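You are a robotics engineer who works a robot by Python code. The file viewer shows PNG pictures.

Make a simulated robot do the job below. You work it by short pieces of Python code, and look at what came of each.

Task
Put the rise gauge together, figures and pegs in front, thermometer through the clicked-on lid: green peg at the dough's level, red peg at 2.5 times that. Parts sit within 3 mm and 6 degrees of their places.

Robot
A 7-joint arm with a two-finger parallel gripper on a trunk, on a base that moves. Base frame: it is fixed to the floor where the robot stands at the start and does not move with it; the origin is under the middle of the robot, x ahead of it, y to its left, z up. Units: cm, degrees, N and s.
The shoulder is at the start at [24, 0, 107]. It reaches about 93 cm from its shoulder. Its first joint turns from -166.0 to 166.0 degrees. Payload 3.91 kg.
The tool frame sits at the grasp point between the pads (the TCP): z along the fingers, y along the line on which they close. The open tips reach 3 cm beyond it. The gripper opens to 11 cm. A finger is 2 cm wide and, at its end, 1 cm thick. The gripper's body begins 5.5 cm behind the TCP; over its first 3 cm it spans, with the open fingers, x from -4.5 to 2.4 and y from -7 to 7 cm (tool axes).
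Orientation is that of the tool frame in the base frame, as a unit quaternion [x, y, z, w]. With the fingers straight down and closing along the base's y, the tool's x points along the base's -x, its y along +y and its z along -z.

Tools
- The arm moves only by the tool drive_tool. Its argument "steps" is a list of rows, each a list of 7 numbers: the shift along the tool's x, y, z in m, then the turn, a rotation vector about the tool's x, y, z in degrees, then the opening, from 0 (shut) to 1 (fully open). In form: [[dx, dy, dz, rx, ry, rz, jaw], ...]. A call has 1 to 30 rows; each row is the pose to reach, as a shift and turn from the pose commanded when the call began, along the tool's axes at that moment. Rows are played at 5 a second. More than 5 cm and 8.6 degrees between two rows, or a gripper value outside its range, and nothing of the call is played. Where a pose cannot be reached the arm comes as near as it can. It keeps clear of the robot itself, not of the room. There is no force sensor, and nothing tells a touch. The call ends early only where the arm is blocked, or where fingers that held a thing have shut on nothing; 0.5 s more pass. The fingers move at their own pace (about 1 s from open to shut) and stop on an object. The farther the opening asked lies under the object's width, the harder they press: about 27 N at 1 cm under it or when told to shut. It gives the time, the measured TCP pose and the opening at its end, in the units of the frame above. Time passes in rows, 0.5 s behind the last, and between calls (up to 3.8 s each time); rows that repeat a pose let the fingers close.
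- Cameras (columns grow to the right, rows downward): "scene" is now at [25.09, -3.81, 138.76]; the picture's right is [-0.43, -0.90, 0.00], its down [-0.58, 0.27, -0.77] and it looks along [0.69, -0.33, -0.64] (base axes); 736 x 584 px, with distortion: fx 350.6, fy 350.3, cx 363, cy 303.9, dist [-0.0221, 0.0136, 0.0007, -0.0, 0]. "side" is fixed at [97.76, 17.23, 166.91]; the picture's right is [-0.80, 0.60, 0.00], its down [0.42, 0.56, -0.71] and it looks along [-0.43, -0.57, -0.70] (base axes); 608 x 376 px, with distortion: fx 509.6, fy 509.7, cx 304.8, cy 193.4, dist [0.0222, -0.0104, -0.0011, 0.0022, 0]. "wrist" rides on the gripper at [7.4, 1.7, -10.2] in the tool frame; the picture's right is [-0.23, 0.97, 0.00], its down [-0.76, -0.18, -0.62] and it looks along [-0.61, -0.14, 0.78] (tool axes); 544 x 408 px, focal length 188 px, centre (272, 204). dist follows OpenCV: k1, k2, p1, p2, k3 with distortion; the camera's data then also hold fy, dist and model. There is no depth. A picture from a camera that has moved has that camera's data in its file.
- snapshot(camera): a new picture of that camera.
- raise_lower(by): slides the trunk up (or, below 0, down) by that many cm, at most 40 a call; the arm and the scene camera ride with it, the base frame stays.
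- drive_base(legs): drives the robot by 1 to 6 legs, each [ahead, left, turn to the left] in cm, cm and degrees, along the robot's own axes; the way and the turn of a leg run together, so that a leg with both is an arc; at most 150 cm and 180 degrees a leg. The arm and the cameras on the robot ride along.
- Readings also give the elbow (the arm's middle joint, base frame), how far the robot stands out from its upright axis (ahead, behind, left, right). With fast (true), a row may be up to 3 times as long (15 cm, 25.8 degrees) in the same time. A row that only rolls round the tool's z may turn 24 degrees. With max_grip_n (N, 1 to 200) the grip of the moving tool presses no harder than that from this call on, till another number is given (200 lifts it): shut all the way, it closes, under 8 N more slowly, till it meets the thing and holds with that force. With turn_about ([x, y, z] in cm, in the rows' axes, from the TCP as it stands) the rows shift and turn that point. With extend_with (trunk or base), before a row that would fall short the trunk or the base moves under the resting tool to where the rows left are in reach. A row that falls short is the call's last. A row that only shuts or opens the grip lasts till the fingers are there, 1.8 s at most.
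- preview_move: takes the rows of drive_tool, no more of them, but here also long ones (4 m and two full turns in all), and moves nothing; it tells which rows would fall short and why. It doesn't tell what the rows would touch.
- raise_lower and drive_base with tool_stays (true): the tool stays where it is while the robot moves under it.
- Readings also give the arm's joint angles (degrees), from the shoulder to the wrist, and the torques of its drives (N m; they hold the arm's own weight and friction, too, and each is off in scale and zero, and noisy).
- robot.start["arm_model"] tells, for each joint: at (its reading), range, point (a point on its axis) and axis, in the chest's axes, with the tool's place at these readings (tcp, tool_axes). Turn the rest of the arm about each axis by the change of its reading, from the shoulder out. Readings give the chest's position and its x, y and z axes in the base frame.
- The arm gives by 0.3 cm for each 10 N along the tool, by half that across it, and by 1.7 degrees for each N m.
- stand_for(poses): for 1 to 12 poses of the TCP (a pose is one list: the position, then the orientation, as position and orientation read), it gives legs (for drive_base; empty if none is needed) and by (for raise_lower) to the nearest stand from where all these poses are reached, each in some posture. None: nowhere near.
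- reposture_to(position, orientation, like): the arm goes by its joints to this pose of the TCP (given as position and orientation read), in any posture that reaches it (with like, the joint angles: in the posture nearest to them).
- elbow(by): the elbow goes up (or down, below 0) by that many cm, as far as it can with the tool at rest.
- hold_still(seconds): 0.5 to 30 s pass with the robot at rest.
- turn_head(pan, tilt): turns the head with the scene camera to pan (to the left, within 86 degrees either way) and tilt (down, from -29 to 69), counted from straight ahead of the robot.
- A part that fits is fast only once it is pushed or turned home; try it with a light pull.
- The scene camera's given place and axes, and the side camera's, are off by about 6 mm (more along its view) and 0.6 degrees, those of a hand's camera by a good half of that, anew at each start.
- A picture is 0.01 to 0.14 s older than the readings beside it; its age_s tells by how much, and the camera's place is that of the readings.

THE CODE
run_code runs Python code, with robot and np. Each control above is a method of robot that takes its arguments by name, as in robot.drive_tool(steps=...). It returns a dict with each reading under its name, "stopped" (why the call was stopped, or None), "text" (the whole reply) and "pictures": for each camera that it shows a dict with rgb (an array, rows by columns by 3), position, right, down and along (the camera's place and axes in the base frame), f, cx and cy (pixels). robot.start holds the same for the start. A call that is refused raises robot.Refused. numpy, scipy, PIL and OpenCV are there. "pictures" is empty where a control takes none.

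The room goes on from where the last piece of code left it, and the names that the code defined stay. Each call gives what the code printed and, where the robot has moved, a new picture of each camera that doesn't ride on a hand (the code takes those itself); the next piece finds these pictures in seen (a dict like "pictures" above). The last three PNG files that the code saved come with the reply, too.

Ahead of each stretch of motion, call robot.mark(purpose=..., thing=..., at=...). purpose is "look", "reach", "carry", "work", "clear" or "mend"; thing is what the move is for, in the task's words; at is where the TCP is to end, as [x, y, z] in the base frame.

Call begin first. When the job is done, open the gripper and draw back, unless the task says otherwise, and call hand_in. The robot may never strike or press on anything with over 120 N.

Request:
begin()

```text
The code runs in /workdir/runs/start0.
time_s: 0.0
position: [54.99, 1.7, 120.29]
orientation: [0.0, 1.0, 0.0, 0.0]
opening: 11.03
joint angles: [-67.7, 113.1, 47.5, 112.4, 48.5, 115.2, 116.6]
joint torques: [0.48, 15.47, -4.82, -3.56, 0.06, -0.05, -0.04]
elbow: [38.52, 28.83, 123.18]
trunk travel left (down, up): [-58.5, 9.7]
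robot x, y, heading: [0.08, -0.12, 0.1]
stands out: [60.0, 34.0, 35.4, 34.0]
chest position: [14.03, -0.05, 107.03]
chest axes: [[1.0, 0.0, 0.0], [0.0, 1.0, 0.0], [0.0, 0.0, 1.0]]
head pan, tilt: [-25.2, 40.0]
at 0 s; pictures: scene, side
```

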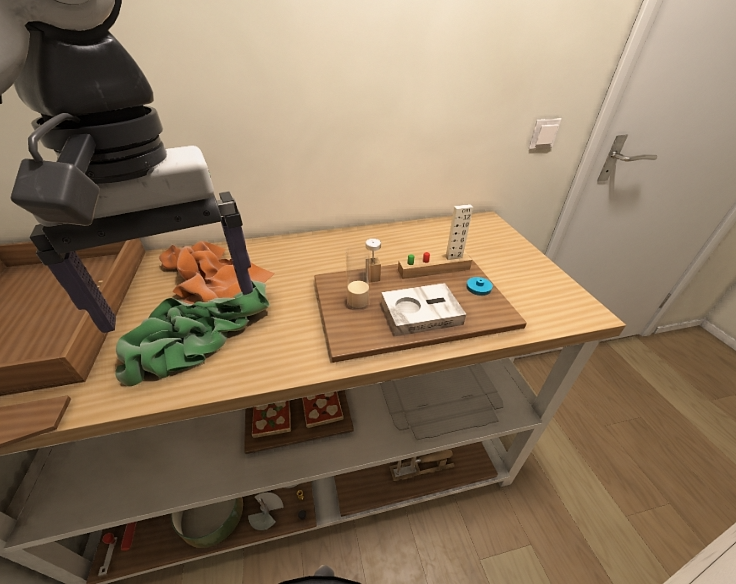

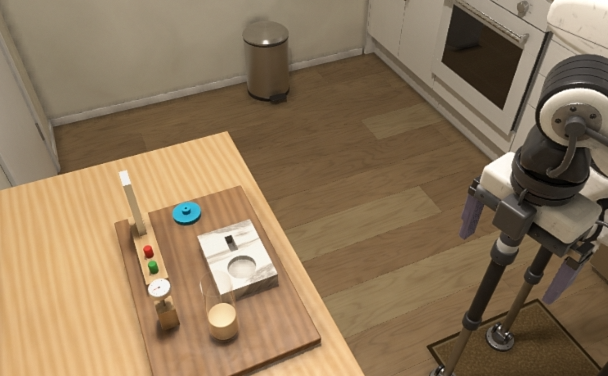

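```python
from PIL import Image
import cv2, json
print(robot.start.keys())
print({k:v for k,v in robot.start.items() if k not in ('pictures',)})
P=robot.start['pictures']
for k in P: print(k,{a:b for a,b in P[k].items() if a!='rgb'})
def crop(p,box,s,name):
    im=Image.fromarray(p['rgb'] if isinstance(p,dict) else p).crop(box); im=im.resize((int(im.width*s),int(im.height*s)),Image.BICUBIC); im.save(name)
crop(P['scene'],(305,190,535,370),5,'a.png')
crop(P['side'],(100,160,330,376),5,'b.png')
r=robot.snapshot(camera='wrist'); Image.fromarray(r['pictures']['wrist']['rgb']).save('c.png'); print({a:b for a,b in r['pictures']['wrist'].items() if a!='rgb'})
```

```text
dict_keys(['stopped', 'text', 'time_s', 'position', 'orientation', 'opening', 'joint angles', 'joint torques', 'elbow', 'trunk travel left (down, up)', 'robot x, y, heading', 'stands out', 'chest position', 'chest axes', 'head pan, tilt', 'pictures', 'arm_model'])
{'stopped': None, 'text': 'time_s: 0.0\nposition: [54.99, 1.7, 120.29]\norientation: [0.0, 1.0, 0.0, 0.0]\nopening: 11.03\njoint angles: [-67.7, 113.1, 47.5, 112.4, 48.5, 115.2, 116.6]\njoint torques: [0.48, 15.47, -4.82, -3.56, 0.06, -0.05, -0.04]\nelbow: [38.52, 28.83, 123.18]\ntrunk travel left (down, up): [-58.5, 9.7]\nrobot x, y, heading: [0.08, -0.12, 0.1]\nstands out: [60.0, 34.0, 35.4, 34.0]\nchest position: [14.03, -0.05, 107.03]\nchest axes: [[1.0, 0.0, 0.0], [0.0, 1.0, 0.0], [0.0, 0.0, 1.0]]\nhead pan, tilt: [-25.2, 40.0]', 'time_s': 0.0, 'position': [54.99, 1.7, 120.29], 'orientation': [0.0, 1.0, 0.0, 0.0], 'opening': 11.03, 'joint angles': [-67.7, 113.1, 47.5, 112.4, 48.5, 115.2, 116.6], 'joint torques': [0.48, 15.47, -4.82, -3.56, 0.06, -0.05, -0.04], 'elbow': [38.52, 28.83, 123.18], 'trunk travel left (down, up)': [-58.5, 9.7], 'robot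 x, y, heading': [0.08, -0.12, 0.1], 'stands out': [60.0, 34.0, 35.4, 34.0], 'chest position': [14.03, -0.05, 107.03], 'chest axes': [[1.0, 0.0, 0.0], [0.0, 1.0, 0.0], [0.0, 0.0, 1.0]], 'head pan, tilt': [-25.2, 40.0], 'arm_model': {'at': [-67.74, 113.12, 47.45, 112.37, 48.5, 115.16, 116.59], 'range': [[-164.0, 164.0], [-66.0, 124.0], [-147.0, 147.0], [2.0, 147.0], [-164.0, 164.0], [-115.0, 115.0], [-172.0, 172.0]], 'point': [[10.0, 0.0, 10.0], [10.0, 0.0, 0.0], [13.76, 9.19, 4.24], [24.59, 28.79, 16.33], [31.17, 21.54, 23.35], [41.09, 1.73, 33.77], [41.09, 1.73, 26.77]], 'axis': [[0.0, 0.0, -1.0], [0.9255, -0.3788, 0.0], [0.3484, 0.8512, 0.3926], [0.7354, 0.0116, -0.6775], [0.4049, -0.8092, 0.4257], [0.8943, 0.4476, 0.0003], [0.0005, -0.0003, -1.0]], 'slides': [False, False, False, False, False, False, False], 'tcp': [41.1, 1.72, 13.27], 'tool_axes': [[-1.0, 0.0, -0.0005], [0.0, 1.0, -0.0003], [0.0005, -0.0003, -1.0]]}}
scene {'position': array([ 25.09,  -3.81, 138.76]), 'right': array([-0.426 , -0.9047,  0.    ]), 'down': array([-0.5819,  0.274 , -0.7657]), 'along': array([ 0.6927, -0.3262, -0.6432]), 'f': 350.6, 'cx': 363.0, 'cy': 303.9, 'fy': 350.3, 'dist': array([-0.0221,  0.0136,  0.0007, -0.    ,  0.    ]), 'model': 'radial', 'age_s': 0.1}
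wrist {'position': array([ 47.74,   3.43, 130.44]), 'right': array([ 2.271e-01,  9.739e-01, -1.000e-04]), 'down': array([ 0.7608, -0.1773,  0.6243]), 'along': array([ 0.608 , -0.1419, -0.7811]), 'f': 188.3, 'cx': 272.0, 'cy': 204.0, 'age_s': 0.101}
side {'position': array([ 97.76,  17.23, 166.91]), 'right': array([-0.7976,  0.6032,  0.    ]), 'down': array([ 0.4225,  0.5587, -0.7137]), 'along': array([-0.4305, -0.5692, -0.7005]), 'f': 509.6, 'cx': 304.8, 'cy': 193.4, 'fy': 509.7, 'dist': array([ 0.0222, -0.0104, -0.0011,  0.0022,  0.    ]), 'model': 'radial', 'age_s': 0.079}
{'position': array([ 47.74,   3.43, 130.44]), 'right': array([ 2.271e-01,  9.739e-01, -1.000e-04]), 'down': array([ 0.7608, -0.1773,  0.6243]), 'along': array([ 0.608 , -0.1419, -0.7811]), 'f': 188.3, 'cx': 272.0, 'cy': 204.0, 'age_s': 0.101}
at 0 s; pictures: a.png, b.png, c.png
```

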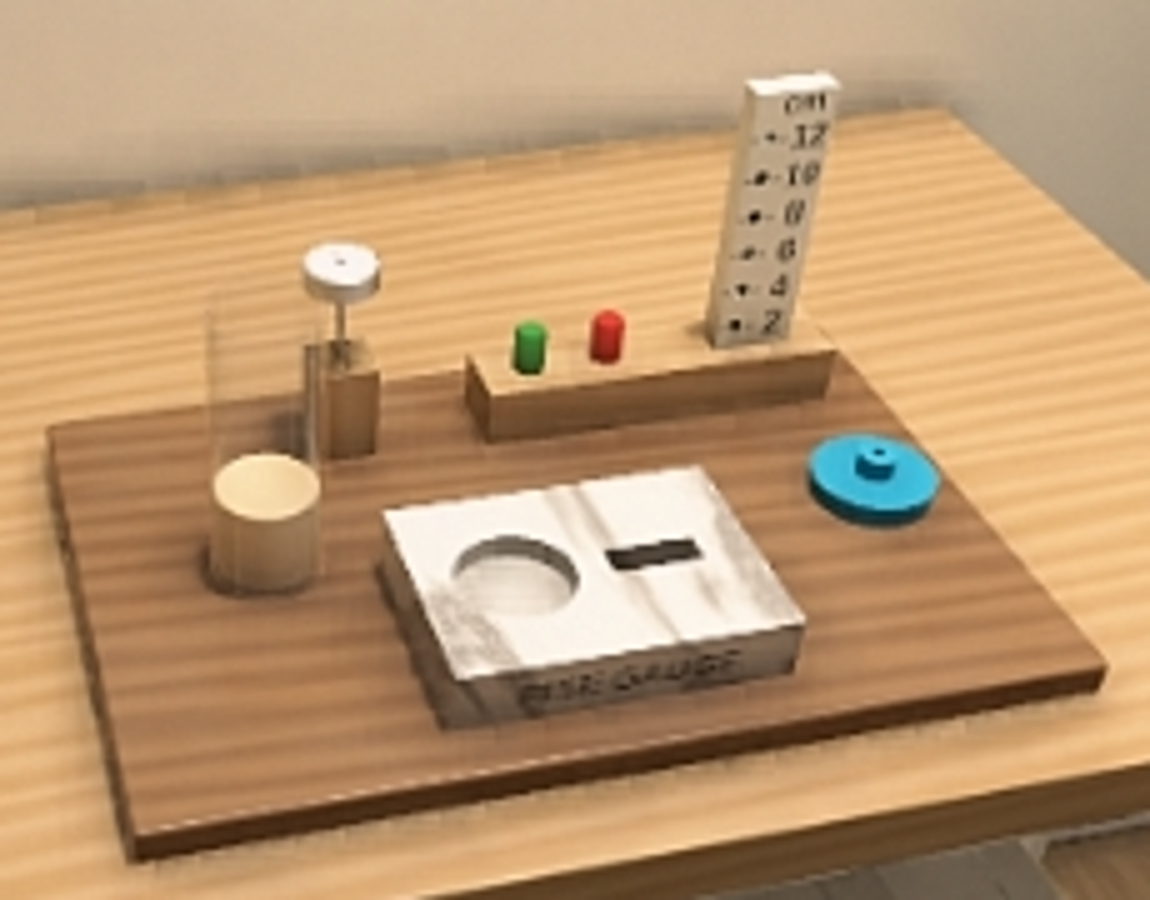

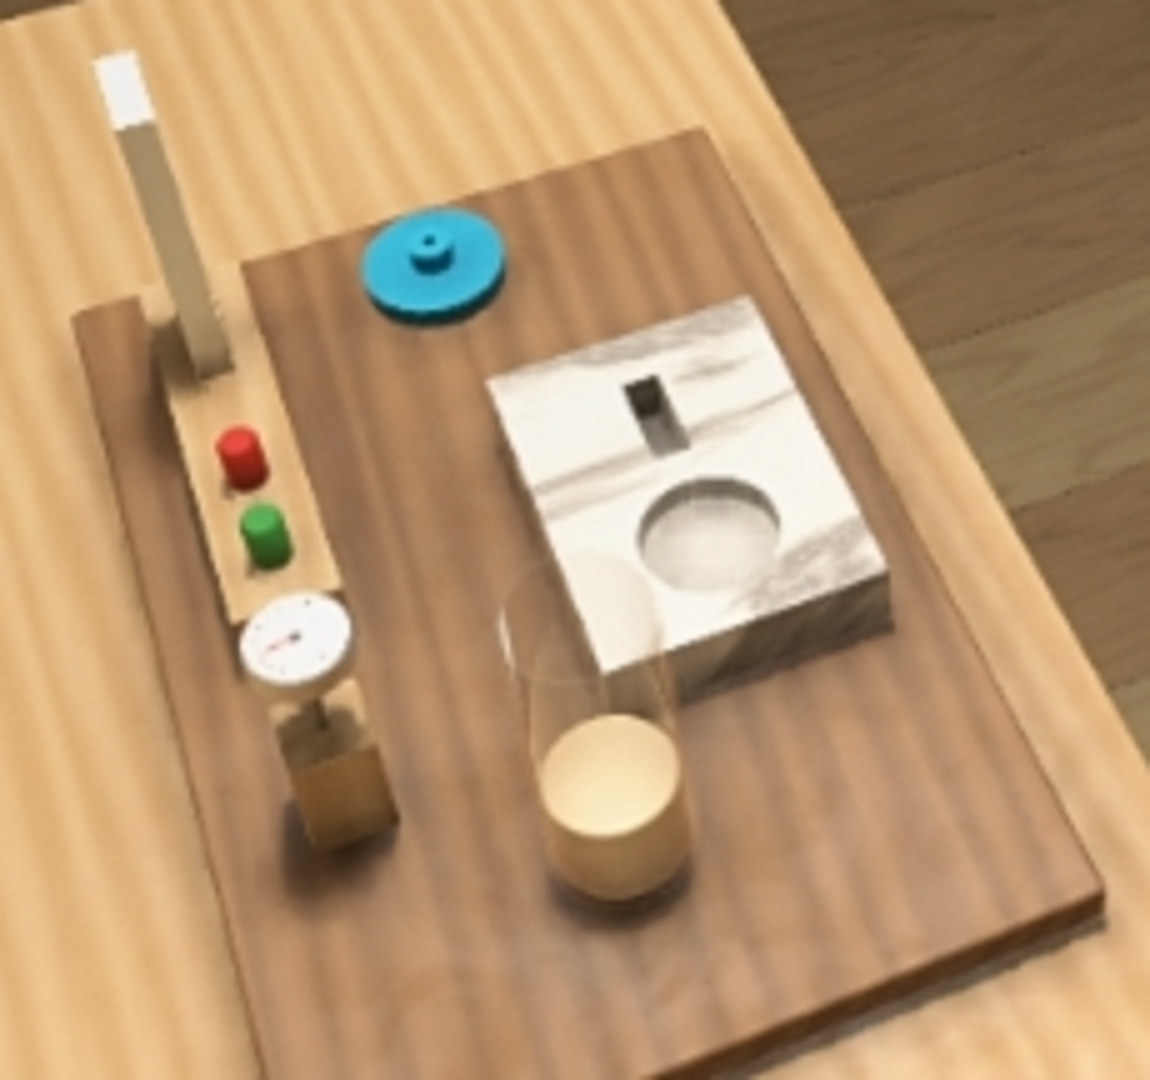

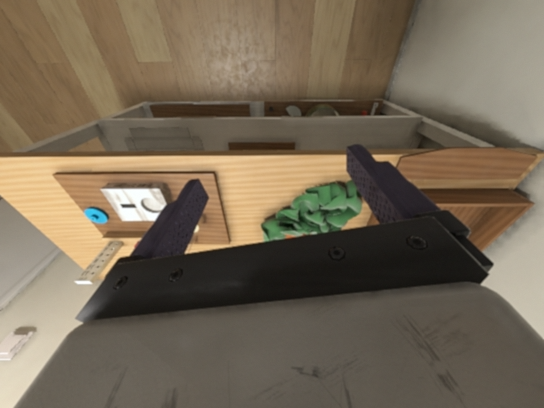

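```python
from scipy.spatial.transform import Rotation as Rot, Slerp
from scipy.optimize import least_squares
np.set_printoptions(precision=3,suppress=True,linewidth=150)
def camR(c):
    R=np.array([c['right'],c['down'],c['along']],float); u,s,vt=np.linalg.svd(R); return u@vt
def K(c): return np.array([[c['f'],0,c['cx']],[0,c.get('fy',c['f']),c['cy']],[0,0,1.]])
def D(c): return np.array(c.get('dist',np.zeros(5)),float)
def proj(c,X):
    X=np.atleast_2d(np.array(X,float)); Y=(X-c['position'])@camR(c).T
    p,_=cv2.projectPoints(Y,np.zeros(3),np.zeros(3),K(c),D(c)); return p[:,0,:]
def ray(c,uv):
    n=cv2.undistortPoints(np.array([[uv]],float),K(c),D(c))[0,0]; d=camR(c).T@np.array([n[0],n[1],1]); return d/np.linalg.norm(d)
def tri(obs):
    A=np.zeros((3,3));b=np.zeros(3)
    for c,uv in obs:
        d=ray(c,uv);M=np.eye(3)-np.outer(d,d);A+=M;b+=M@c['position']
    X=np.linalg.solve(A,b); return X,[np.round(proj(c,X)[0]-uv,1).tolist() for c,uv in obs]
def onz(c,uv,z):
    d=ray(c,uv); return c['position']+d*(z-c['position'][2])/d[2]
def snap(cam,n=1):
    ps=[robot.snapshot(camera=cam)['pictures'][cam] for i in range(n)]
    p=dict(ps[-1]); p['rgb']=np.mean([q['rgb'].astype(float) for q in ps],0).round().astype(np.uint8); return p
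S0=snap('scene',6); D0=snap('side',6)
a=lambda x,y:(305+x/5-.5,190+y/5-.5)
b=lambda x,y:(100+x/5-.5,160+y/5-.5)
pairs={'base_BL':((384,511),(606,672)),'base_BR':((698,466),(487,382)),'base_FR':((805,622),(749,295)),'base_FL':((457,681),(887,569)),
'lidhole':((878,452),(430,241)),'thermo':((341,262),(295,637)),'green':((530,328),(262,519)),'red':((608,317),(238,441)),
'boardFL':((133,838),(1102,889)),'boardFR':((1107,665),(701,127)),'rulTL':((753,94),(155,121)),'rulTR':((840,84),(133,51)),
'dough':((266,487),(610,775)),'socket':((516,576),(709,534)),'slot':((654,553),(657,415)),'rackFL':((489,395),(341,586)),'rackFR':((838,350),(241,263))}
for k,(p,q) in pairs.items(): print(k,*tri([(S0,a(*p)),(D0,b(*q))]))
crop(S0,(335,195,505,345),7,'a.png')
crop(D0,(110,165,290,345),6,'b.png')
```

```text
base_BL [ 78.342 -33.23   91.158] [[-0.4, 0.4], [-0.4, -0.6]]
base_BR [ 75.192 -47.703  91.188] [[-0.3, 0.3], [-0.2, -0.5]]
base_FR [ 64.499 -45.431  91.168] [[-0.3, 0.3], [-0.2, -0.4]]
base_FL [ 67.758 -31.017  90.904] [[-0.3, 0.3], [-0.2, -0.4]]
lidhole [ 73.17  -56.521  90.577] [[-0.3, 0.3], [-0.2, -0.5]]
thermo [ 87.527 -35.616  98.318] [[-0.1, 0.1], [-0.1, -0.2]]
green [ 85.495 -44.837  93.465] [[-0.2, 0.2], [-0.2, -0.4]]
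red [ 84.644 -48.705  93.528] [[-0.3, 0.3], [-0.2, -0.5]]
boardFL [ 68.342 -17.397  87.67 ] [[-0.1, 0.0], [-0.1, -0.1]]
boardFR [ 59.315 -57.943  88.135] [[-0.5, 0.4], [-0.2, -0.5]]
rulTL [ 82.804 -53.701 104.935] [[-0.0, 0.1], [-0.0, -0.1]]
rulTR [ 81.906 -57.775 104.947] [[-0.3, 0.3], [-0.1, -0.4]]
dough [ 80.662 -28.653  92.429] [[-0.2, 0.2], [-0.2, -0.3]]
socket [ 72.158 -36.287  91.038] [[-0.4, 0.4], [-0.3, -0.6]]
slot [ 70.767 -42.261  91.227] [[-0.5, 0.4], [-0.3, -0.6]]
rackFL [ 84.17  -42.037  91.267] [[-0.0, 0.0], [-0.0, -0.0]]
rackFR [ 80.114 -59.512  91.254] [[-0.6, 0.5], [-0.3, -0.8]]
at 0 s; pictures: a.png, b.png
```

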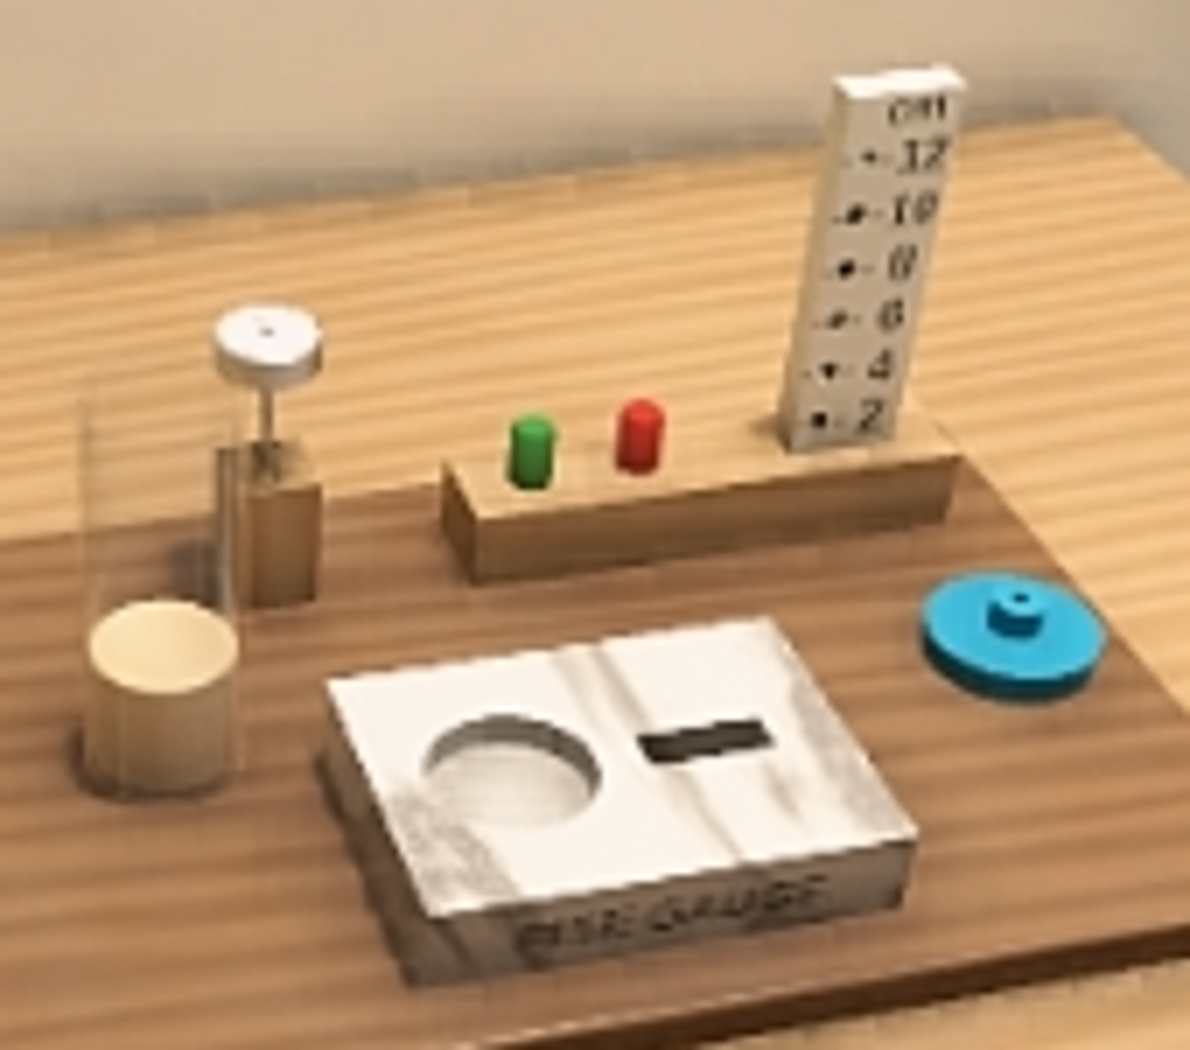

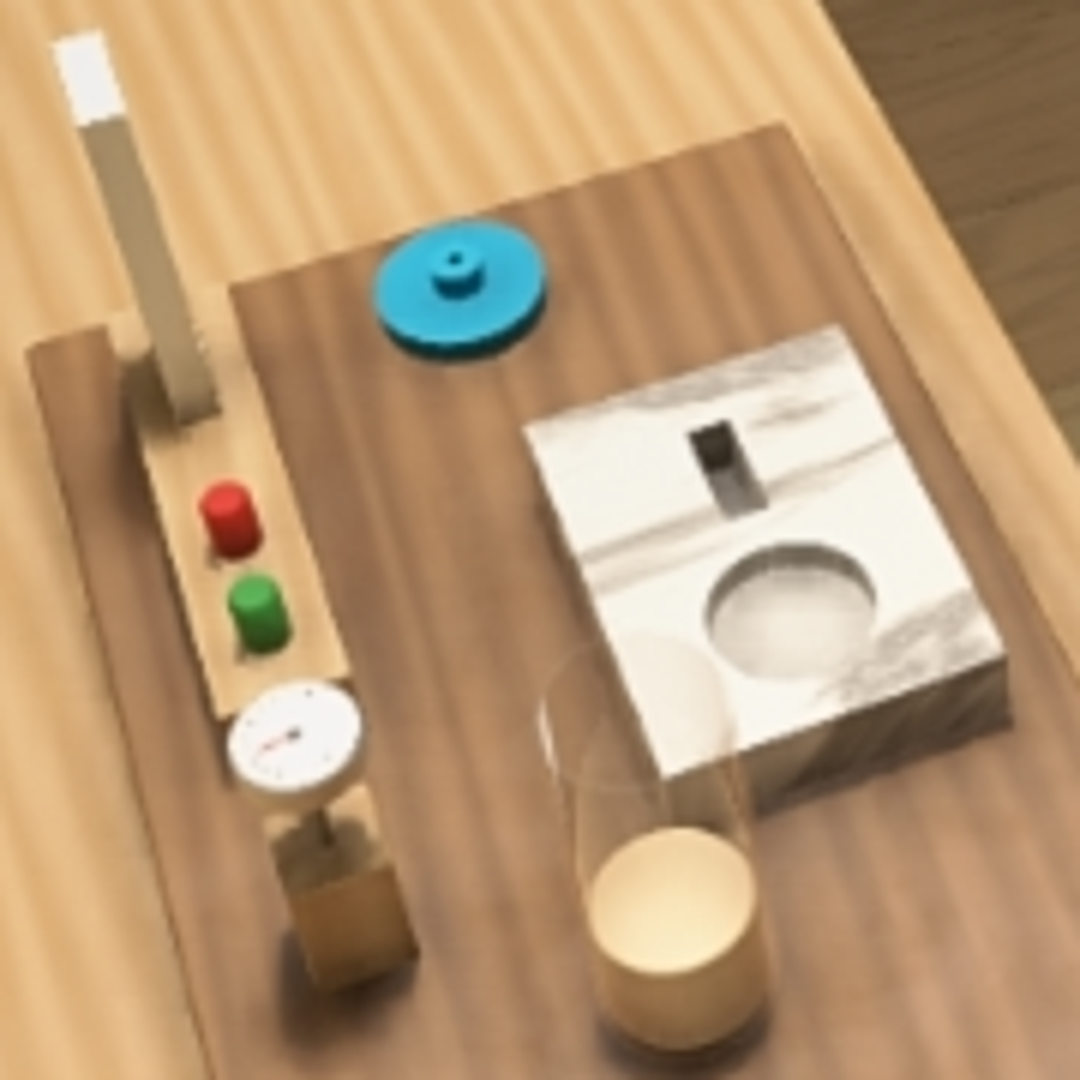

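```python
AM=robot.start['arm_model']
q0=np.array(AM['at']);QR=np.array(AM['range']);PT=np.array(AM['point']);AX=np.array(AM['axis']);AX/=np.linalg.norm(AX,axis=1)[:,None]
def fk(q,full=False):
    R=np.eye(3);t=np.zeros(3);pts=[];axs=[]
    for i in range(7):
        pts.append(R@PT[i]+t);axs.append(R@AX[i])
        Ri=Rot.from_rotvec(AX[i]*np.radians(q[i]-q0[i])).as_matrix()
        t=R@(PT[i]-Ri@PT[i])+t;R=R@Ri
    p=R@np.array(AM['tcp'])+t;Rt=R@np.array(AM['tool_axes']).T
    return (p,Rt,np.array(pts),np.array(axs)) if full else (p,Rt)
yaw=np.radians(-12.4);U=np.array([np.cos(yaw),np.sin(yaw),0]);V=np.array([-np.sin(yaw),np.cos(yaw),0]);Z=np.array([0,0,1.])
W=lambda u,v,z:u*U+v*V+z*Z
uvz=lambda X:np.array([np.dot(X,U),np.dot(X,V),X[2]])
def Rxz(x,z):
    z=np.array(z,float);z/=np.linalg.norm(z);x=np.array(x,float);x-=z*(x@z);x/=np.linalg.norm(x);return np.array([x,np.cross(z,x),z]).T
for k,(p,q) in pairs.items(): print(k,uvz(tri([(S0,a(*p)),(D0,b(*q))])[0]))
print('table corner',tri([(S0,(624,325)),(D0,(227,132))]), uvz(tri([(S0,(624,325)),(D0,(227,132))])[0]))
def pose(p,R): return list(map(float,p))+Rot.from_matrix(R).as_quat().tolist()
poses=[pose(W(93,-37,112),Rxz(-U,-Z)),pose(W(85,-11,102),Rxz(-U,-Z)),pose(W(83.5,-39.6,91),Rxz(-U,-Z)),pose(W(78,-20,118),Rxz(-U,-Z)),pose(W(93,-29.6,94.5),Rxz(U,-Z)),pose(W(70,-25,94.3),Rxz(Z,U)),pose(W(74,-25,100.3),Rxz(Z,U))]
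print(robot.stand_for(poses=poses)['text'])
```

```text
base_BL [ 83.65  -15.632  91.158]
base_BR [ 83.682 -30.444  91.188]
base_FR [ 72.75  -30.521  91.168]
base_FL [ 72.837 -15.743  90.904]
lidhole [ 83.6   -39.49   90.577]
thermo [ 93.133 -15.99   98.318]
green [ 93.129 -25.433  93.465]
red [ 93.129 -29.393  93.528]
boardFL [70.484 -2.316 87.67 ]
boardFR [ 70.374 -43.855  88.135]
rulTL [ 92.404 -34.667 104.935]
rulTR [ 92.402 -38.839 104.947]
dough [ 84.933 -10.663  92.429]
socket [ 78.266 -19.946  91.038]
slot [ 78.191 -26.079  91.227]
rackFL [ 91.234 -22.982  91.267]
rackFR [ 91.025 -40.92   91.254]
table corner (array([ 50.628, -78.332,  86.557]), [[-0.8, 0.6], [-0.2, -0.8]]) [ 66.268 -65.633  86.557]
legs: [[30.0, -7.5, 0.0]]
by: 0.0
at 0 s; pictures: scene, side
```

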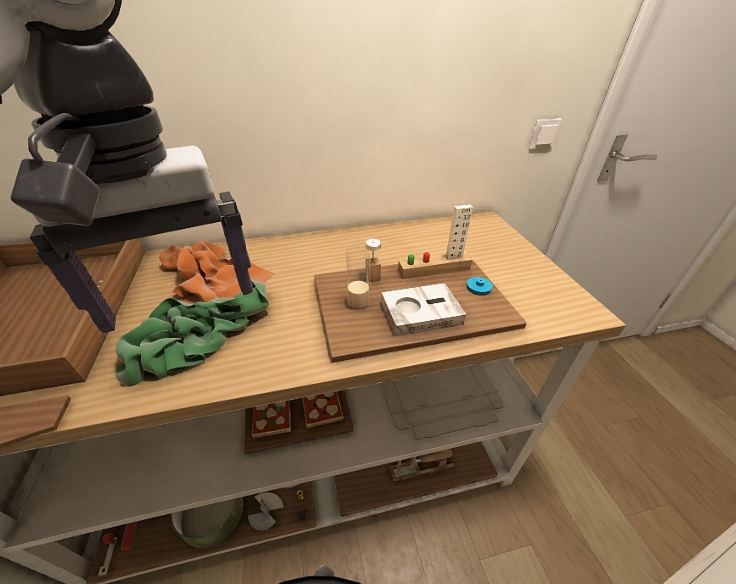

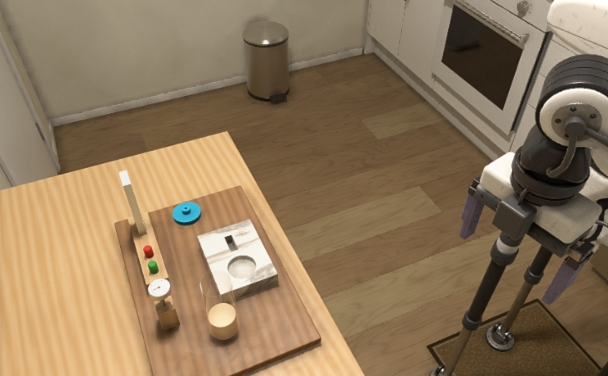

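```python
def rv(ax,th):
    Kx=np.array([[0,-ax[2],ax[1]],[ax[2],0,-ax[0]],[-ax[1],ax[0],0]]);return np.eye(3)+np.sin(th)*Kx+(1-np.cos(th))*Kx@Kx
def fk(q,full=False):
    R=np.eye(3);t=np.zeros(3);pts=[];axs=[]
    for i in range(7):
        pts.append(R@PT[i]+t);axs.append(R@AX[i])
        Ri=rv(AX[i],np.radians(q[i]-q0[i]))
        t=R@(PT[i]-Ri@PT[i])+t;R=R@Ri
    p=R@np.array(AM['tcp'])+t;Rt=R@np.array(AM['tool_axes']).T
    return (p,Rt,np.array(pts),np.array(axs)) if full else (p,Rt)
print(fk(np.zeros(7),True))
def ik(q,p,R,it=12,bias=0.05):
    q=q.copy();mid=QR.mean(1);h=(QR[:,1]-QR[:,0])/2
    for k in range(it):
        pp,RR,pts,axs=fk(q,True)
        e=np.r_[p-pp,30*Rot.from_matrix(R@RR.T).as_rotvec()]
        J=np.vstack([np.cross(axs,pp-pts).T,30*axs.T])
        Ji=J.T@np.linalg.inv(J@J.T+1*np.eye(6))
        dq=Ji@e+(np.eye(7)-Ji@J)@(-bias*((q-mid)/h)**7)
        q=np.clip(q+np.degrees(np.clip(dq,-.2,.2)),QR[:,0],QR[:,1])
    return q,np.linalg.norm(e)
def tilt(adeg):
    t=np.radians(adeg)
    return Rxz(U*np.cos(t)-Z*np.sin(t),-Z*np.cos(t)-U*np.sin(t)),Rxz(Z*np.cos(t)+U*np.sin(t),U*np.cos(t)-Z*np.sin(t))
def simseq(su,sv,sz,head,seq,verbose=False):
    Rc=rv(Z,np.radians(head));chest=W(su,sv,sz)-Rc@np.array([10,0,0])
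    q=q0.copy();p,R=fk(q);worst=0;marg=99
    for name,P1,R1 in seq:
        p1=Rc.T@(P1-chest);R1=Rc.T@R1;sl=Slerp([0,1],Rot.from_matrix([R,R1]))
        for s in np.linspace(0,1,7)[1:]:
            q,e=ik(q,p+(p1-p)*s,sl(s).as_matrix(),it=4 if s<1 else 10)
        p,R=p1,R1;worst=max(worst,e);m=np.minimum(q-QR[:,0],QR[:,1]-q).min();marg=min(marg,m)
        if verbose: print(name,q.round(0),round(e,2),round(m),uvz(chest+Rc@fk(q,True)[2][3]).round(0))
    return round(worst,2),round(marg,1)
def mkseq(a_,sgn):
    Ra,Rb=tilt(a_)
    return [('jar',W(85,-11,110),Rxz(-U,-Z)),('jar2',W(78,-20,102),Rxz(-U,-Z)),('rul',W(93,-37,110),Rxz(sgn*V,-Z)),('rul2',W(78,-26,105),Rxz(sgn*V,-Z)),('lid',W(83.5,-39.5,92),Rxz(sgn*V,-Z)),('th',W(93,-16,113),Rxz(sgn*V,-Z)),('th2',W(78,-20,117),Rxz(sgn*V,-Z)),
    ('pg',W(93,-25.4,94.5),Ra),('pg2',W(71,-25,95),Rb),('pr',W(93,-29.4,94.5),Ra),('pr2',W(71,-25,101),Rb)]
import time;t0=time.time()
for sgn in (1,-1): print(simseq(42,-5,115,-12,mkseq(15,sgn),True))
print(time.time()-t0)
```

```text
(array([ 10.008,   0.001, -92.502]), array([[-1., -0.,  0.],
       [-0.,  1.,  0.],
       [-0.,  0., -1.]]), array([[ 10.   ,   0.   ,  10.   ],
       [ 10.   ,   0.   ,   0.   ],
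       [ 10.001,   0.001, -10.797],
       [ 13.527,   0.003, -36.   ],
       [ 10.   ,   0.005, -47.519],
       [ 10.001,   0.001, -72.002],
       [ 10.004,   0.005, -79.002]]), array([[ 0.,  0., -1.],
       [ 0., -1.,  0.],
       [-0., -0., -1.],
       [ 0., -1., -0.],
       [-0.,  0., -1.],
       [ 0., -1., -0.],
       [ 0.,  0., -1.]]))
jar [-51. 107.  77. 112.  70.  95. 116.] 0.0 17 [ 66.  20. 126.]
jar2 [-41. 103.  84. 125.  76.  87.  96.] 0.0 21 [ 71.  15. 123.]
rul [ -4.  98.  76.  73.  87. 105. 172.] 14.77 0 [ 78.  -6. 121.]
rul2 [-27.  89.  73. 118.  82. 105. 172.] 3.34 0 [ 75.   9. 116.]
lid [ -7.  89.  93.  95.  91.  88. 172.] 5.72 0 [ 78.  -4. 114.]
th [-31.  93.  65.  91.  86. 115. 172.] 19.15 0 [ 74.  11. 118.]
th2 [-32.  95.  57. 114.  70. 115. 172.] 5.17 0 [ 74.  11. 120.]
pg [-16.  81.  80.  78.  95. 112. 172.] 68.27 0 [ 77.   2. 110.]
pg2 [ 32. 124. 147. 147. 127. 106. 172.] 6.15 0 [ 68. -23. 132.]
pr [-21.  81.  80.  88.  90.  92. 172.] 64.75 0 [ 76.   5. 110.]
pr2 [ 26. 124. 141. 147. 122. 104. 172.] 9.85 0 [ 69. -20. 133.]
(np.float64(68.27), np.float64(0.0))
jar [-51. 107.  77. 112.  70.  95. 116.] 0.0 17 [ 66.  20. 126.]
jar2 [-41. 103.  84. 125.  76.  87.  96.] 0.0 21 [ 71.  15. 123.]
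rul [ -5. 110.  93.  73.  70.  93.  23.] 0.0 14 [ 76.  -5. 127.]
rul2 [-31. 107.  83. 118.  72.  88.   2.] 0.0 17 [ 73.  10. 126.]
lid [-7. 95. 98. 95. 86. 81.  3.] 0.0 29 [ 78.  -4. 118.]
th [-36. 109.  81.  91.  71.  98.  32.] 0.0 15 [ 71.  12. 127.]
th2 [-41. 113.  68. 114.  60.  99.  10.] 0.0 11 [ 69.  14. 130.]
pg [-18. 100. 103.  79.  65.  87. -57.] 0.0 24 [ 77.   3. 120.]
pg2 [  15.  113.  138.  147.  138.  115. -168.] 3.06 0 [ 74. -16. 127.]
pr [-13.  98. 101.  75.  67.  89. -59.] 0.0 26 [ 78.  -0. 119.]
pr2 [   7.  121.  125.  147.  133.  115. -161.] 4.11 0 [ 73. -12. 132.]
(np.float64(4.11), np.float64(0.0))
0.18482756614685059
at 0 s; pictures: none, as the robot has not moved
```

```python
res=[]
for su in (28,32,36,40):
  for sv in (-40,-25,-15,-5,5):
    for sz in (107,115):
      for a_ in (0,15,30):
        res.append((su,sv,sz,a_)+simseq(su,sv,sz,-15,mkseq(a_,-1)))
res.sort(key=lambda r:(r[4]>0.2,-r[5]))
for r in res[:30]: print([float(x) for x in r])
```

```text
[40.0, 5.0, 115.0, 30.0, 0.01, 5.7]
[32.0, -5.0, 115.0, 15.0, 0.0, 3.2]
[36.0, 5.0, 115.0, 15.0, 0.11, 3.0]
[32.0, -40.0, 115.0, 0.0, 0.01, 0.4]
[28.0, -5.0, 115.0, 30.0, 28.44, 8.0]
[28.0, 5.0, 115.0, 15.0, 31.12, 5.8]
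[28.0, 5.0, 115.0, 30.0, 28.59, 5.8]
[28.0, -5.0, 107.0, 15.0, 15.36, 5.0]
[36.0, 5.0, 107.0, 15.0, 11.08, 3.3]
[28.0, -5.0, 115.0, 15.0, 17.41, 2.3]
[28.0, 5.0, 115.0, 0.0, 26.02, 1.1]
[32.0, 5.0, 115.0, 15.0, 14.86, 0.4]
[28.0, -40.0, 107.0, 0.0, 11.48, 0.0]
[28.0, -40.0, 107.0, 15.0, 11.48, 0.0]
[28.0, -40.0, 107.0, 30.0, 78.89, 0.0]
[28.0, -40.0, 115.0, 0.0, 2.09, 0.0]
[28.0, -40.0, 115.0, 15.0, 2.09, 0.0]
[28.0, -40.0, 115.0, 30.0, 142.78, 0.0]
[28.0, -25.0, 107.0, 0.0, 19.81, 0.0]
[28.0, -25.0, 107.0, 15.0, 12.0, 0.0]
[28.0, -25.0, 107.0, 30.0, 84.15, 0.0]
[28.0, -25.0, 115.0, 0.0, 12.84, 0.0]
[28.0, -25.0, 115.0, 15.0, 18.73, 0.0]
[28.0, -25.0, 115.0, 30.0, 92.02, 0.0]
[28.0, -15.0, 107.0, 0.0, 6.58, 0.0]
[28.0, -15.0, 107.0, 15.0, 3.08, 0.0]
[28.0, -15.0, 107.0, 30.0, 85.2, 0.0]
[28.0, -15.0, 115.0, 0.0, 5.64, 0.0]
[28.0, -15.0, 115.0, 15.0, 5.93, 0.0]
[28.0, -15.0, 115.0, 30.0, 92.59, 0.0]
at 0 s; pictures: none, as the robot has not moved
```

```python
def ik(q,p,R,it=12,bias=0.15):
    q=q.copy();mid=QR.mean(1);h=(QR[:,1]-QR[:,0])/2
    for k in range(it):
        pp,RR,pts,axs=fk(q,True)
        e=np.r_[p-pp,30*Rot.from_matrix(R@RR.T).as_rotvec()]
        J=np.vstack([np.cross(axs,pp-pts).T,30*axs.T])
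        Ji=J.T@np.linalg.inv(J@J.T+1*np.eye(6))
        dq=Ji@e+(np.eye(7)-Ji@J)@(-bias*((q-mid)/h)**7)
        q=np.clip(q+np.degrees(np.clip(dq,-.2,.2)),QR[:,0],QR[:,1])
    return q,np.linalg.norm(e)
res=[]
for su in (32,36,40,44,48):
  for sv in (-60,-52,-45,-35,0,8,15):
    for sz in (107,115):
      for a_ in (0,15,30):
        res.append((su,sv,sz,a_)+simseq(su,sv,sz,0,mkseq(a_,-1)))
res.sort(key=lambda r:(r[4]>0.3,-r[5]))
for r in res[:20]: print([float(x) for x in r])
simseq(40,-52,115,0,mkseq(15,-1),True)
simseq(33,-8,115,0,mkseq(15,-1),True)
```

```text
[48.0, 15.0, 115.0, 30.0, 0.01, 5.4]
[44.0, 8.0, 115.0, 30.0, 0.01, 5.3]
[48.0, 8.0, 115.0, 30.0, 0.01, 3.5]
[44.0, 8.0, 107.0, 30.0, 0.01, 3.2]
[40.0, 0.0, 115.0, 30.0, 0.01, 2.3]
[40.0, 0.0, 107.0, 30.0, 0.01, 2.0]
[36.0, 0.0, 107.0, 15.0, 0.01, 1.2]
[48.0, 8.0, 107.0, 30.0, 0.01, 1.1]
[36.0, 0.0, 115.0, 15.0, 0.01, 0.3]
[40.0, 8.0, 115.0, 15.0, 0.08, 0.0]
[40.0, 8.0, 115.0, 30.0, 6.41, 6.4]
[36.0, 8.0, 107.0, 30.0, 23.33, 6.2]
[32.0, 0.0, 115.0, 15.0, 0.72, 5.5]
[40.0, 15.0, 107.0, 30.0, 26.23, 5.1]
[36.0, 0.0, 115.0, 30.0, 7.38, 4.6]
[36.0, 8.0, 115.0, 15.0, 14.98, 3.0]
[36.0, 8.0, 107.0, 15.0, 17.24, 2.3]
[40.0, 8.0, 107.0, 30.0, 6.07, 1.3]
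[40.0, 15.0, 107.0, 15.0, 20.51, 1.0]
[44.0, 15.0, 115.0, 15.0, 1.61, 0.5]
jar [-66. 101.  80.  71.  83. 103. 172.] 7.32 0 [ 51. -18. 122.]
jar2 [-80.  97.  84. 103.  82.  94. 168.] 0.01 4 [ 42. -16. 120.]
rul [-49. 108.  86.  87.  72.  94.  63.] 0.0 16 [ 60. -24. 127.]
rul2 [-78. 103.  83. 110.  75.  91.  70.] 0.0 21 [ 43. -17. 124.]
lid [-60.  95.  97. 114.  88.  82.  49.] 0.0 29 [ 54. -19. 117.]
th [-51. 108.  89.  57.  75. 100.  96.] 0.0 15 [ 58. -23. 126.]
th2 [-79. 112.  77.  93.  67. 101.  83.] 0.0 12 [ 43. -19. 129.]
pg [-44.  99. 106.  66.  73.  94.  -7.] 0.0 21 [ 63. -24. 120.]
pg2 [-128.   76.  113.  137.  122.   11.   -5.] 0.0 10 [ 15. -28. 105.]
pr [-44.  97. 101.  72.  76.  96. -14.] 0.0 19 [ 63. -24. 119.]
pr2 [-129.   76.  103.  141.  113.   18.   -4.] 0.0 6 [ 15. -28. 105.]
jar [-33. 106.  82.  94.  73.  96. 130.] 0.0 18 [ 60.  14. 125.]
jar2 [-29. 101.  87. 110.  78.  89. 111.] 0.0 23 [ 62.  12. 122.]
rul [ 13. 106.  94.  49.  75.  97.  40.] 0.0 18 [ 68. -12. 125.]
rul2 [-20. 104.  85. 105.  75.  91.  17.] 0.0 20 [ 64.   7. 124.]
lid [ 5. 93. 97. 80. 86. 83. 18.] 0.0 31 [ 69.  -7. 116.]
th [-16. 109.  87.  69.  74.  99.  48.] 0.0 15 [ 65.   5. 127.]
th2 [-28. 112.  74. 100.  65. 101.  25.] 0.0 12 [ 61.  11. 129.]
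pg [  2.  96. 103.  53.  67.  94. -40.] 0.0 21 [ 69.  -5. 118.]
pg2 [   1.  109.  133.  144.  163.  111. -144.] 0.01 1 [ 68.  -4. 124.]
pr [  7.  93.  99.  48.  72.  97. -42.] 0.0 18 [ 69.  -8. 116.]
pr2 [  -7.  113.  119.  147.  158.  109. -136.] 1.17 0 [ 66.   0. 127.]
at 0 s; pictures: none, as the robot has not moved
```

```python
def mkseq2(a_):
    s=mkseq(a_,-1); s[0]=('jar',W(85,-11,110),Rxz(-V,-Z)); s[1]=('jar2',W(78,-20,102),Rxz(-V,-Z)); return s
res=[]
for su in (38,42,46,50):
  for sv in (-70,-64,-58,-52,-46):
    for sz in (107,115):
      for a_ in (0,15,30):
        res.append((su,sv,sz,a_)+simseq(su,sv,sz,0,mkseq2(a_)))
res.sort(key=lambda r:(r[4]>0.3,-r[5]))
for r in res[:30]: print([float(x) for x in r])
print(simseq(44,-60,115,0,mkseq2(15),True))
print(simseq(44,-60,107,0,mkseq2(15),True))
print(simseq(44,-60,115,0,mkseq2(0),True))
```

```text
[46.0, -58.0, 115.0, 15.0, 0.0, 12.3]
[50.0, -64.0, 115.0, 0.0, 0.0, 12.3]
[50.0, -64.0, 115.0, 15.0, 0.0, 12.3]
[50.0, -70.0, 115.0, 0.0, 0.01, 12.2]
[50.0, -70.0, 115.0, 15.0, 0.01, 12.2]
[42.0, -58.0, 115.0, 0.0, 0.0, 12.1]
[42.0, -58.0, 115.0, 15.0, 0.0, 12.1]
[46.0, -64.0, 115.0, 0.0, 0.0, 12.1]
[46.0, -64.0, 115.0, 15.0, 0.0, 12.1]
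[50.0, -58.0, 115.0, 15.0, 0.0, 12.1]
[38.0, -58.0, 115.0, 0.0, 0.03, 11.9]
[42.0, -64.0, 115.0, 0.0, 0.09, 11.2]
[42.0, -64.0, 115.0, 15.0, 0.09, 11.2]
[50.0, -58.0, 115.0, 30.0, 0.0, 10.7]
[50.0, -64.0, 115.0, 30.0, 0.0, 10.5]
[46.0, -58.0, 115.0, 30.0, 0.0, 10.2]
[38.0, -52.0, 115.0, 0.0, 0.0, 9.9]
[50.0, -70.0, 115.0, 30.0, 0.01, 8.3]
[46.0, -64.0, 115.0, 30.0, 0.0, 7.9]
[50.0, -58.0, 115.0, 0.0, 0.03, 7.7]
[42.0, -58.0, 115.0, 30.0, 0.0, 7.1]
[38.0, -52.0, 115.0, 15.0, 0.0, 7.0]
[50.0, -58.0, 107.0, 0.0, 0.01, 6.6]
[50.0, -58.0, 107.0, 15.0, 0.0, 6.6]
[50.0, -58.0, 107.0, 30.0, 0.0, 6.6]
[46.0, -58.0, 107.0, 0.0, 0.0, 6.5]
[46.0, -58.0, 107.0, 15.0, 0.0, 6.5]
[42.0, -58.0, 107.0, 0.0, 0.01, 6.2]
[42.0, -58.0, 107.0, 15.0, 0.01, 6.2]
[50.0, -64.0, 107.0, 0.0, 0.0, 6.2]
jar [-69. 106.  90.  61.  76.  98. 110.] 0.0 17 [ 53. -26. 125.]
jar2 [-86. 102.  89.  97.  78.  89.  92.] 0.0 22 [ 42. -25. 122.]
rul [-59. 107.  85.  89.  73.  95.  71.] 0.0 17 [ 58. -29. 126.]
rul2 [-87. 103.  84. 105.  76.  92.  83.] 0.0 21 [ 42. -25. 124.]
lid [-72.  95.  97. 115.  89.  82.  60.] 0.0 29 [ 51. -25. 118.]
th [-55. 108.  90.  49.  76. 101. 107.] 0.0 14 [ 60. -30. 126.]
th2 [-84. 112.  79.  87.  68. 101.  96.] 0.0 12 [ 43. -27. 129.]
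pg [-51.  99. 106.  65.  75.  95.   1.] 0.0 20 [ 63. -29. 120.]
pg2 [-137.   62.  102.  127.   76.   31.   45.] 0.0 20 [ 19. -41.  97.]
pr [-52. 100. 105.  72.  75.  94.  -5.] 0.0 21 [ 63. -29. 120.]
pr2 [-135.   64.   94.  130.   79.   34.   34.] 0.0 17 [ 19. -39.  99.]
(np.float64(0.0), np.float64(12.1))
jar [-65. 112.  89.  51.  73. 105. 114.] 0.0 10 [ 55. -28. 120.]
jar2 [-86. 107.  83.  93.  72.  95.  94.] 0.0 17 [ 43. -26. 118.]
rul [-57. 113.  80.  82.  68. 102.  74.] 0.0 11 [ 59. -30. 122.]
rul2 [-86. 109.  78. 100.  69.  98.  85.] 0.0 15 [ 42. -26. 119.]
lid [-73. 101.  88. 115.  80.  87.  61.] 0.0 23 [ 50. -25. 114.]
th [-48. 113.  91.  34.  76. 109. 114.] 0.01 6 [ 64. -33. 121.]
th2 [-81. 118.  75.  77.  65. 109.  99.] 0.0 6 [ 45. -28. 125.]
pg [-51. 106. 104.  64.  70. 100.   3.] 0.0 15 [ 63. -30. 116.]
pg2 [-134.   62.   89.  131.   81.   38.   30.] 0.0 16 [ 19. -39.  90.]
pr [-52. 105. 100.  71.  71. 101.  -4.] 0.0 14 [ 62. -30. 116.]
pr2 [-129.   62.   78.  132.   82.   45.   21.] 0.0 15 [ 21. -37.  91.]
(np.float64(0.01), np.float64(6.3))
jar [-69. 106.  90.  61.  76.  98. 110.] 0.0 17 [ 53. -26. 125.]
jar2 [-86. 102.  89.  97.  78.  89.  92.] 0.0 22 [ 42. -25. 122.]
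rul [-59. 107.  85.  89.  73.  95.  71.] 0.0 17 [ 58. -29. 126.]
rul2 [-87. 103.  84. 105.  76.  92.  83.] 0.0 21 [ 42. -25. 124.]
lid [-72.  95.  97. 115.  89.  82.  60.] 0.0 29 [ 51. -25. 118.]
th [-55. 108.  90.  49.  76. 101. 107.] 0.0 14 [ 60. -30. 126.]
th2 [-84. 112.  79.  87.  68. 101.  96.] 0.0 12 [ 43. -27. 129.]
pg [-62.  98.  99.  79.  81.  82.  -4.] 0.0 26 [ 57. -27. 119.]
pg2 [-144.   45.  104.  122.   64.   36.   67.] 0.0 20 [ 22. -47.  89.]
pr [-62.  98.  99.  85.  81.  82. -10.] 0.0 26 [ 57. -27. 120.]
pr2 [-140.   49.   96.  127.   68.   35.   55.] 0.0 20 [ 22. -45.  91.]
(np.float64(0.0), np.float64(12.1))
at 0 s; pictures: none, as the robot has not moved
```

```python
def over(c,polys,box,s,name,col=(255,0,0)):
    im=np.array(Image.fromarray(c['rgb']).crop(box).resize((int((box[2]-box[0])*s),int((box[3]-box[1])*s)),Image.BICUBIC))
    for X in polys:
        p=(proj(c,X)+.5-np.array(box[:2]))*s-.5
        if len(p)==1: cv2.drawMarker(im,tuple(np.round(p[0]).astype(int)),col,cv2.MARKER_CROSS,9,1)
        else: cv2.polylines(im,[np.round(p*16).astype(np.int32)],False,col,1,cv2.LINE_AA,4)
    if name: Image.fromarray(im).save(name)
    return im
def circ(C,r,e1=None,e2=None,n=49):
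    e1=U if e1 is None else e1;e2=V if e2 is None else e2
    t=np.linspace(0,2*np.pi,n);return np.array(C)+r*(np.outer(np.cos(t),e1)+np.outer(np.sin(t),e2))
pl=[circ([7.7,-65.3,0],36),circ([0,0,0],36)]
r_=ray(S0,(720,570))
over(D0,pl+[S0['position']+np.outer(np.linspace(10,180,20),r_)],(0,0,608,376),2,'a.png')
over(S0,[p[p[:,0]>0] for p in pl],(0,0,736,584),1.6,'b.png')
print(onz(S0,(672,583),0),onz(S0,(735,541),0))
```

```text
[   8.693 -104.174    0.   ] [   6.859 -135.44     0.   ]
at 0 s; pictures: a.png, b.png
```

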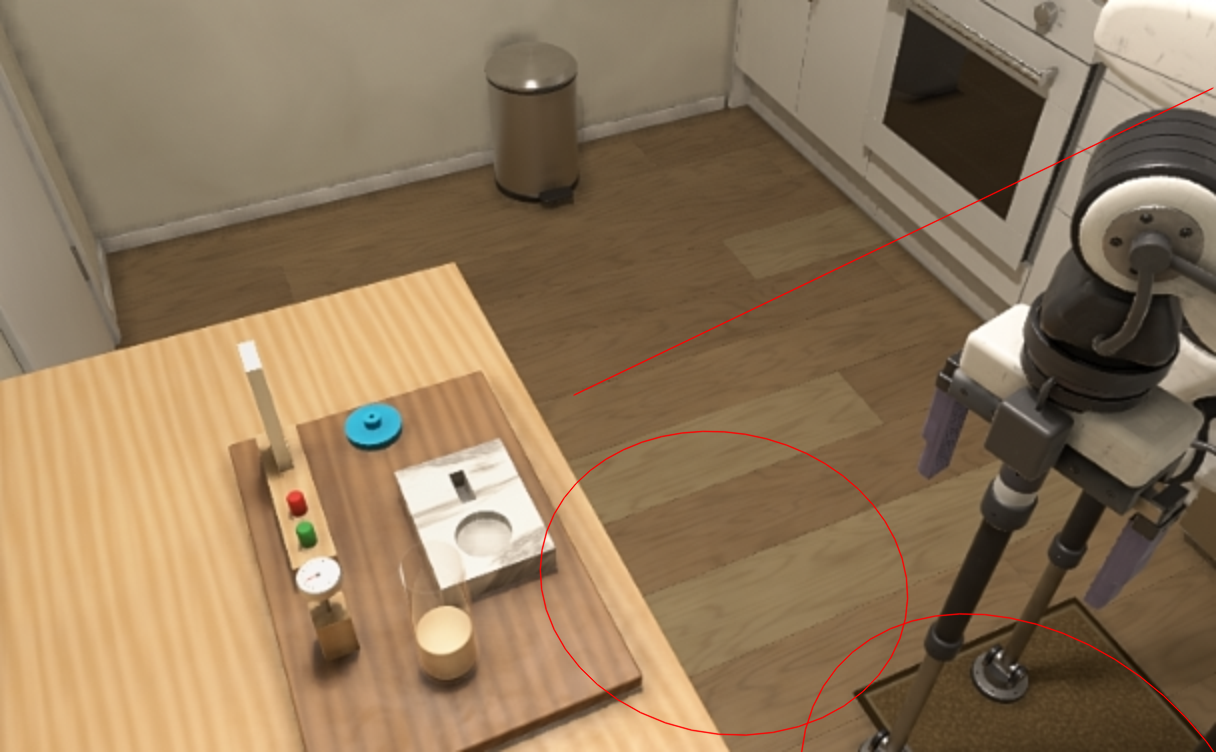

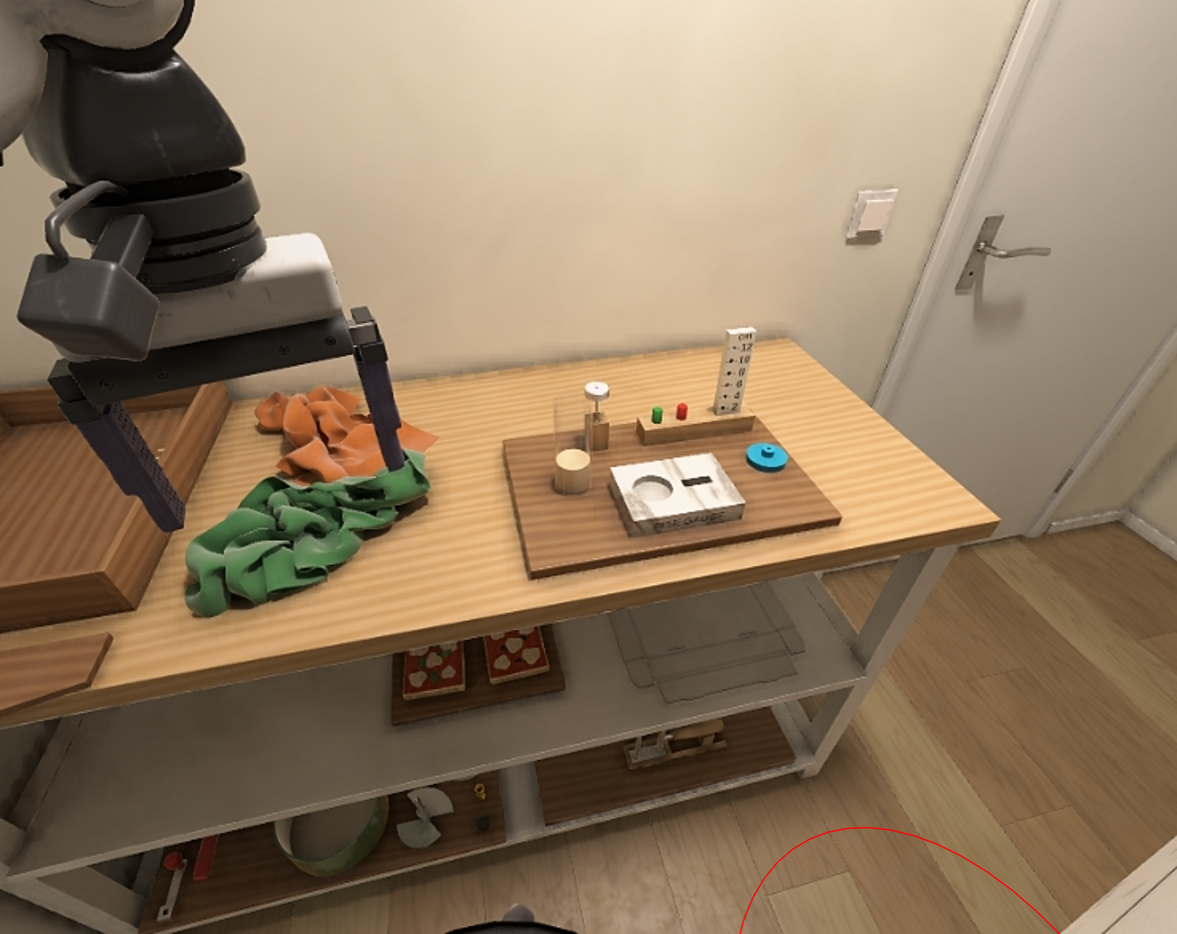

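```python
W0=r['pictures']['wrist']
robot.mark(purpose='reach',thing='scale of the rise gauge',at=[62.6,-63.5,127.3])
r1=robot.drive_base(legs=[[7.5,-65.2,0]]);print(r1['text'])
r1=robot.raise_lower(by=7);print(r1['stopped'])
r1=robot.turn_head(pan=30,tilt=42);print(r1['text'])
S1=snap('scene',4);D1=snap('side',4);W1=snap('wrist',4)
Image.fromarray(W1['rgb']).resize((1088,816),Image.BICUBIC).save('c.png')
```

```text
Traceback (most recent call last):
  File "code9", line 2, in <module>
    W0=r['pictures']['wrist']
       ~^^^^^^^^^^^^
TypeError: tuple indices must be integers or slices, not str
at 0 s; pictures: none, as the robot has not moved
```

```python
W0=snap('wrist',4)
robot.mark(purpose='reach',thing='scale of the rise gauge',at=[62.6,-63.5,127.3])
r1=robot.drive_base(legs=[[7.5,-65.2,0]]);print(r1['text'])
r1=robot.raise_lower(by=7);print(r1['stopped'])
r1=robot.turn_head(pan=30,tilt=42);print(r1['text'])
S1=snap('scene',4);D1=snap('side',4);W1=snap('wrist',4)
Image.fromarray(W1['rgb']).resize((1088,816),Image.BICUBIC).save('c.png')
```

```text
time_s: 5.6
position: [62.58, -63.66, 120.32]
orientation: [0.0, 1.0, 0.0, 0.0]
opening: 11.03
joint angles: [-67.7, 113.1, 47.5, 112.4, 48.5, 115.2, 116.6]
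joint torques: [0.43, 15.02, -4.89, -3.59, 0.08, -0.07, -0.04]
elbow: [46.32, -36.73, 123.27]
trunk travel left (down, up): [-58.5, 9.7]
robot x, y, heading: [7.14, -65.36, 0.0]
stands out: [59.9, 34.0, 35.4, 34.0]
chest position: [21.49, -65.54, 107.09]
chest axes: [[1.0, 0.0, 0.0002], [0.0, 1.0, -0.0002], [-0.0002, 0.0002, 1.0]]
head pan, tilt: [-25.2, 40.0]
None
time_s: 8.7
position: [62.74, -63.66, 127.16]
orientation: [0.0, 1.0, 0.0, 0.0]
opening: 11.03
joint angles: [-67.7, 113.0, 47.5, 112.6, 48.6, 115.1, 116.5]
joint torques: [0.44, 15.57, -4.87, -3.55, 0.09, -0.04, -0.05]
elbow: [46.28, -36.42, 130.23]
trunk travel left (down, up): [-65.5, 2.7]
robot x, y, heading: [7.14, -65.38, 0.0]
stands out: [60.0, 34.0, 35.4, 34.0]
chest position: [21.51, -65.45, 114.2]
chest axes: [[1.0, 0.0, 0.0], [0.0, 1.0, 0.0], [0.0, 0.0, 1.0]]
head pan, tilt: [30.1, 42.1]
at 9 s; pictures: scene, side, c.png
```

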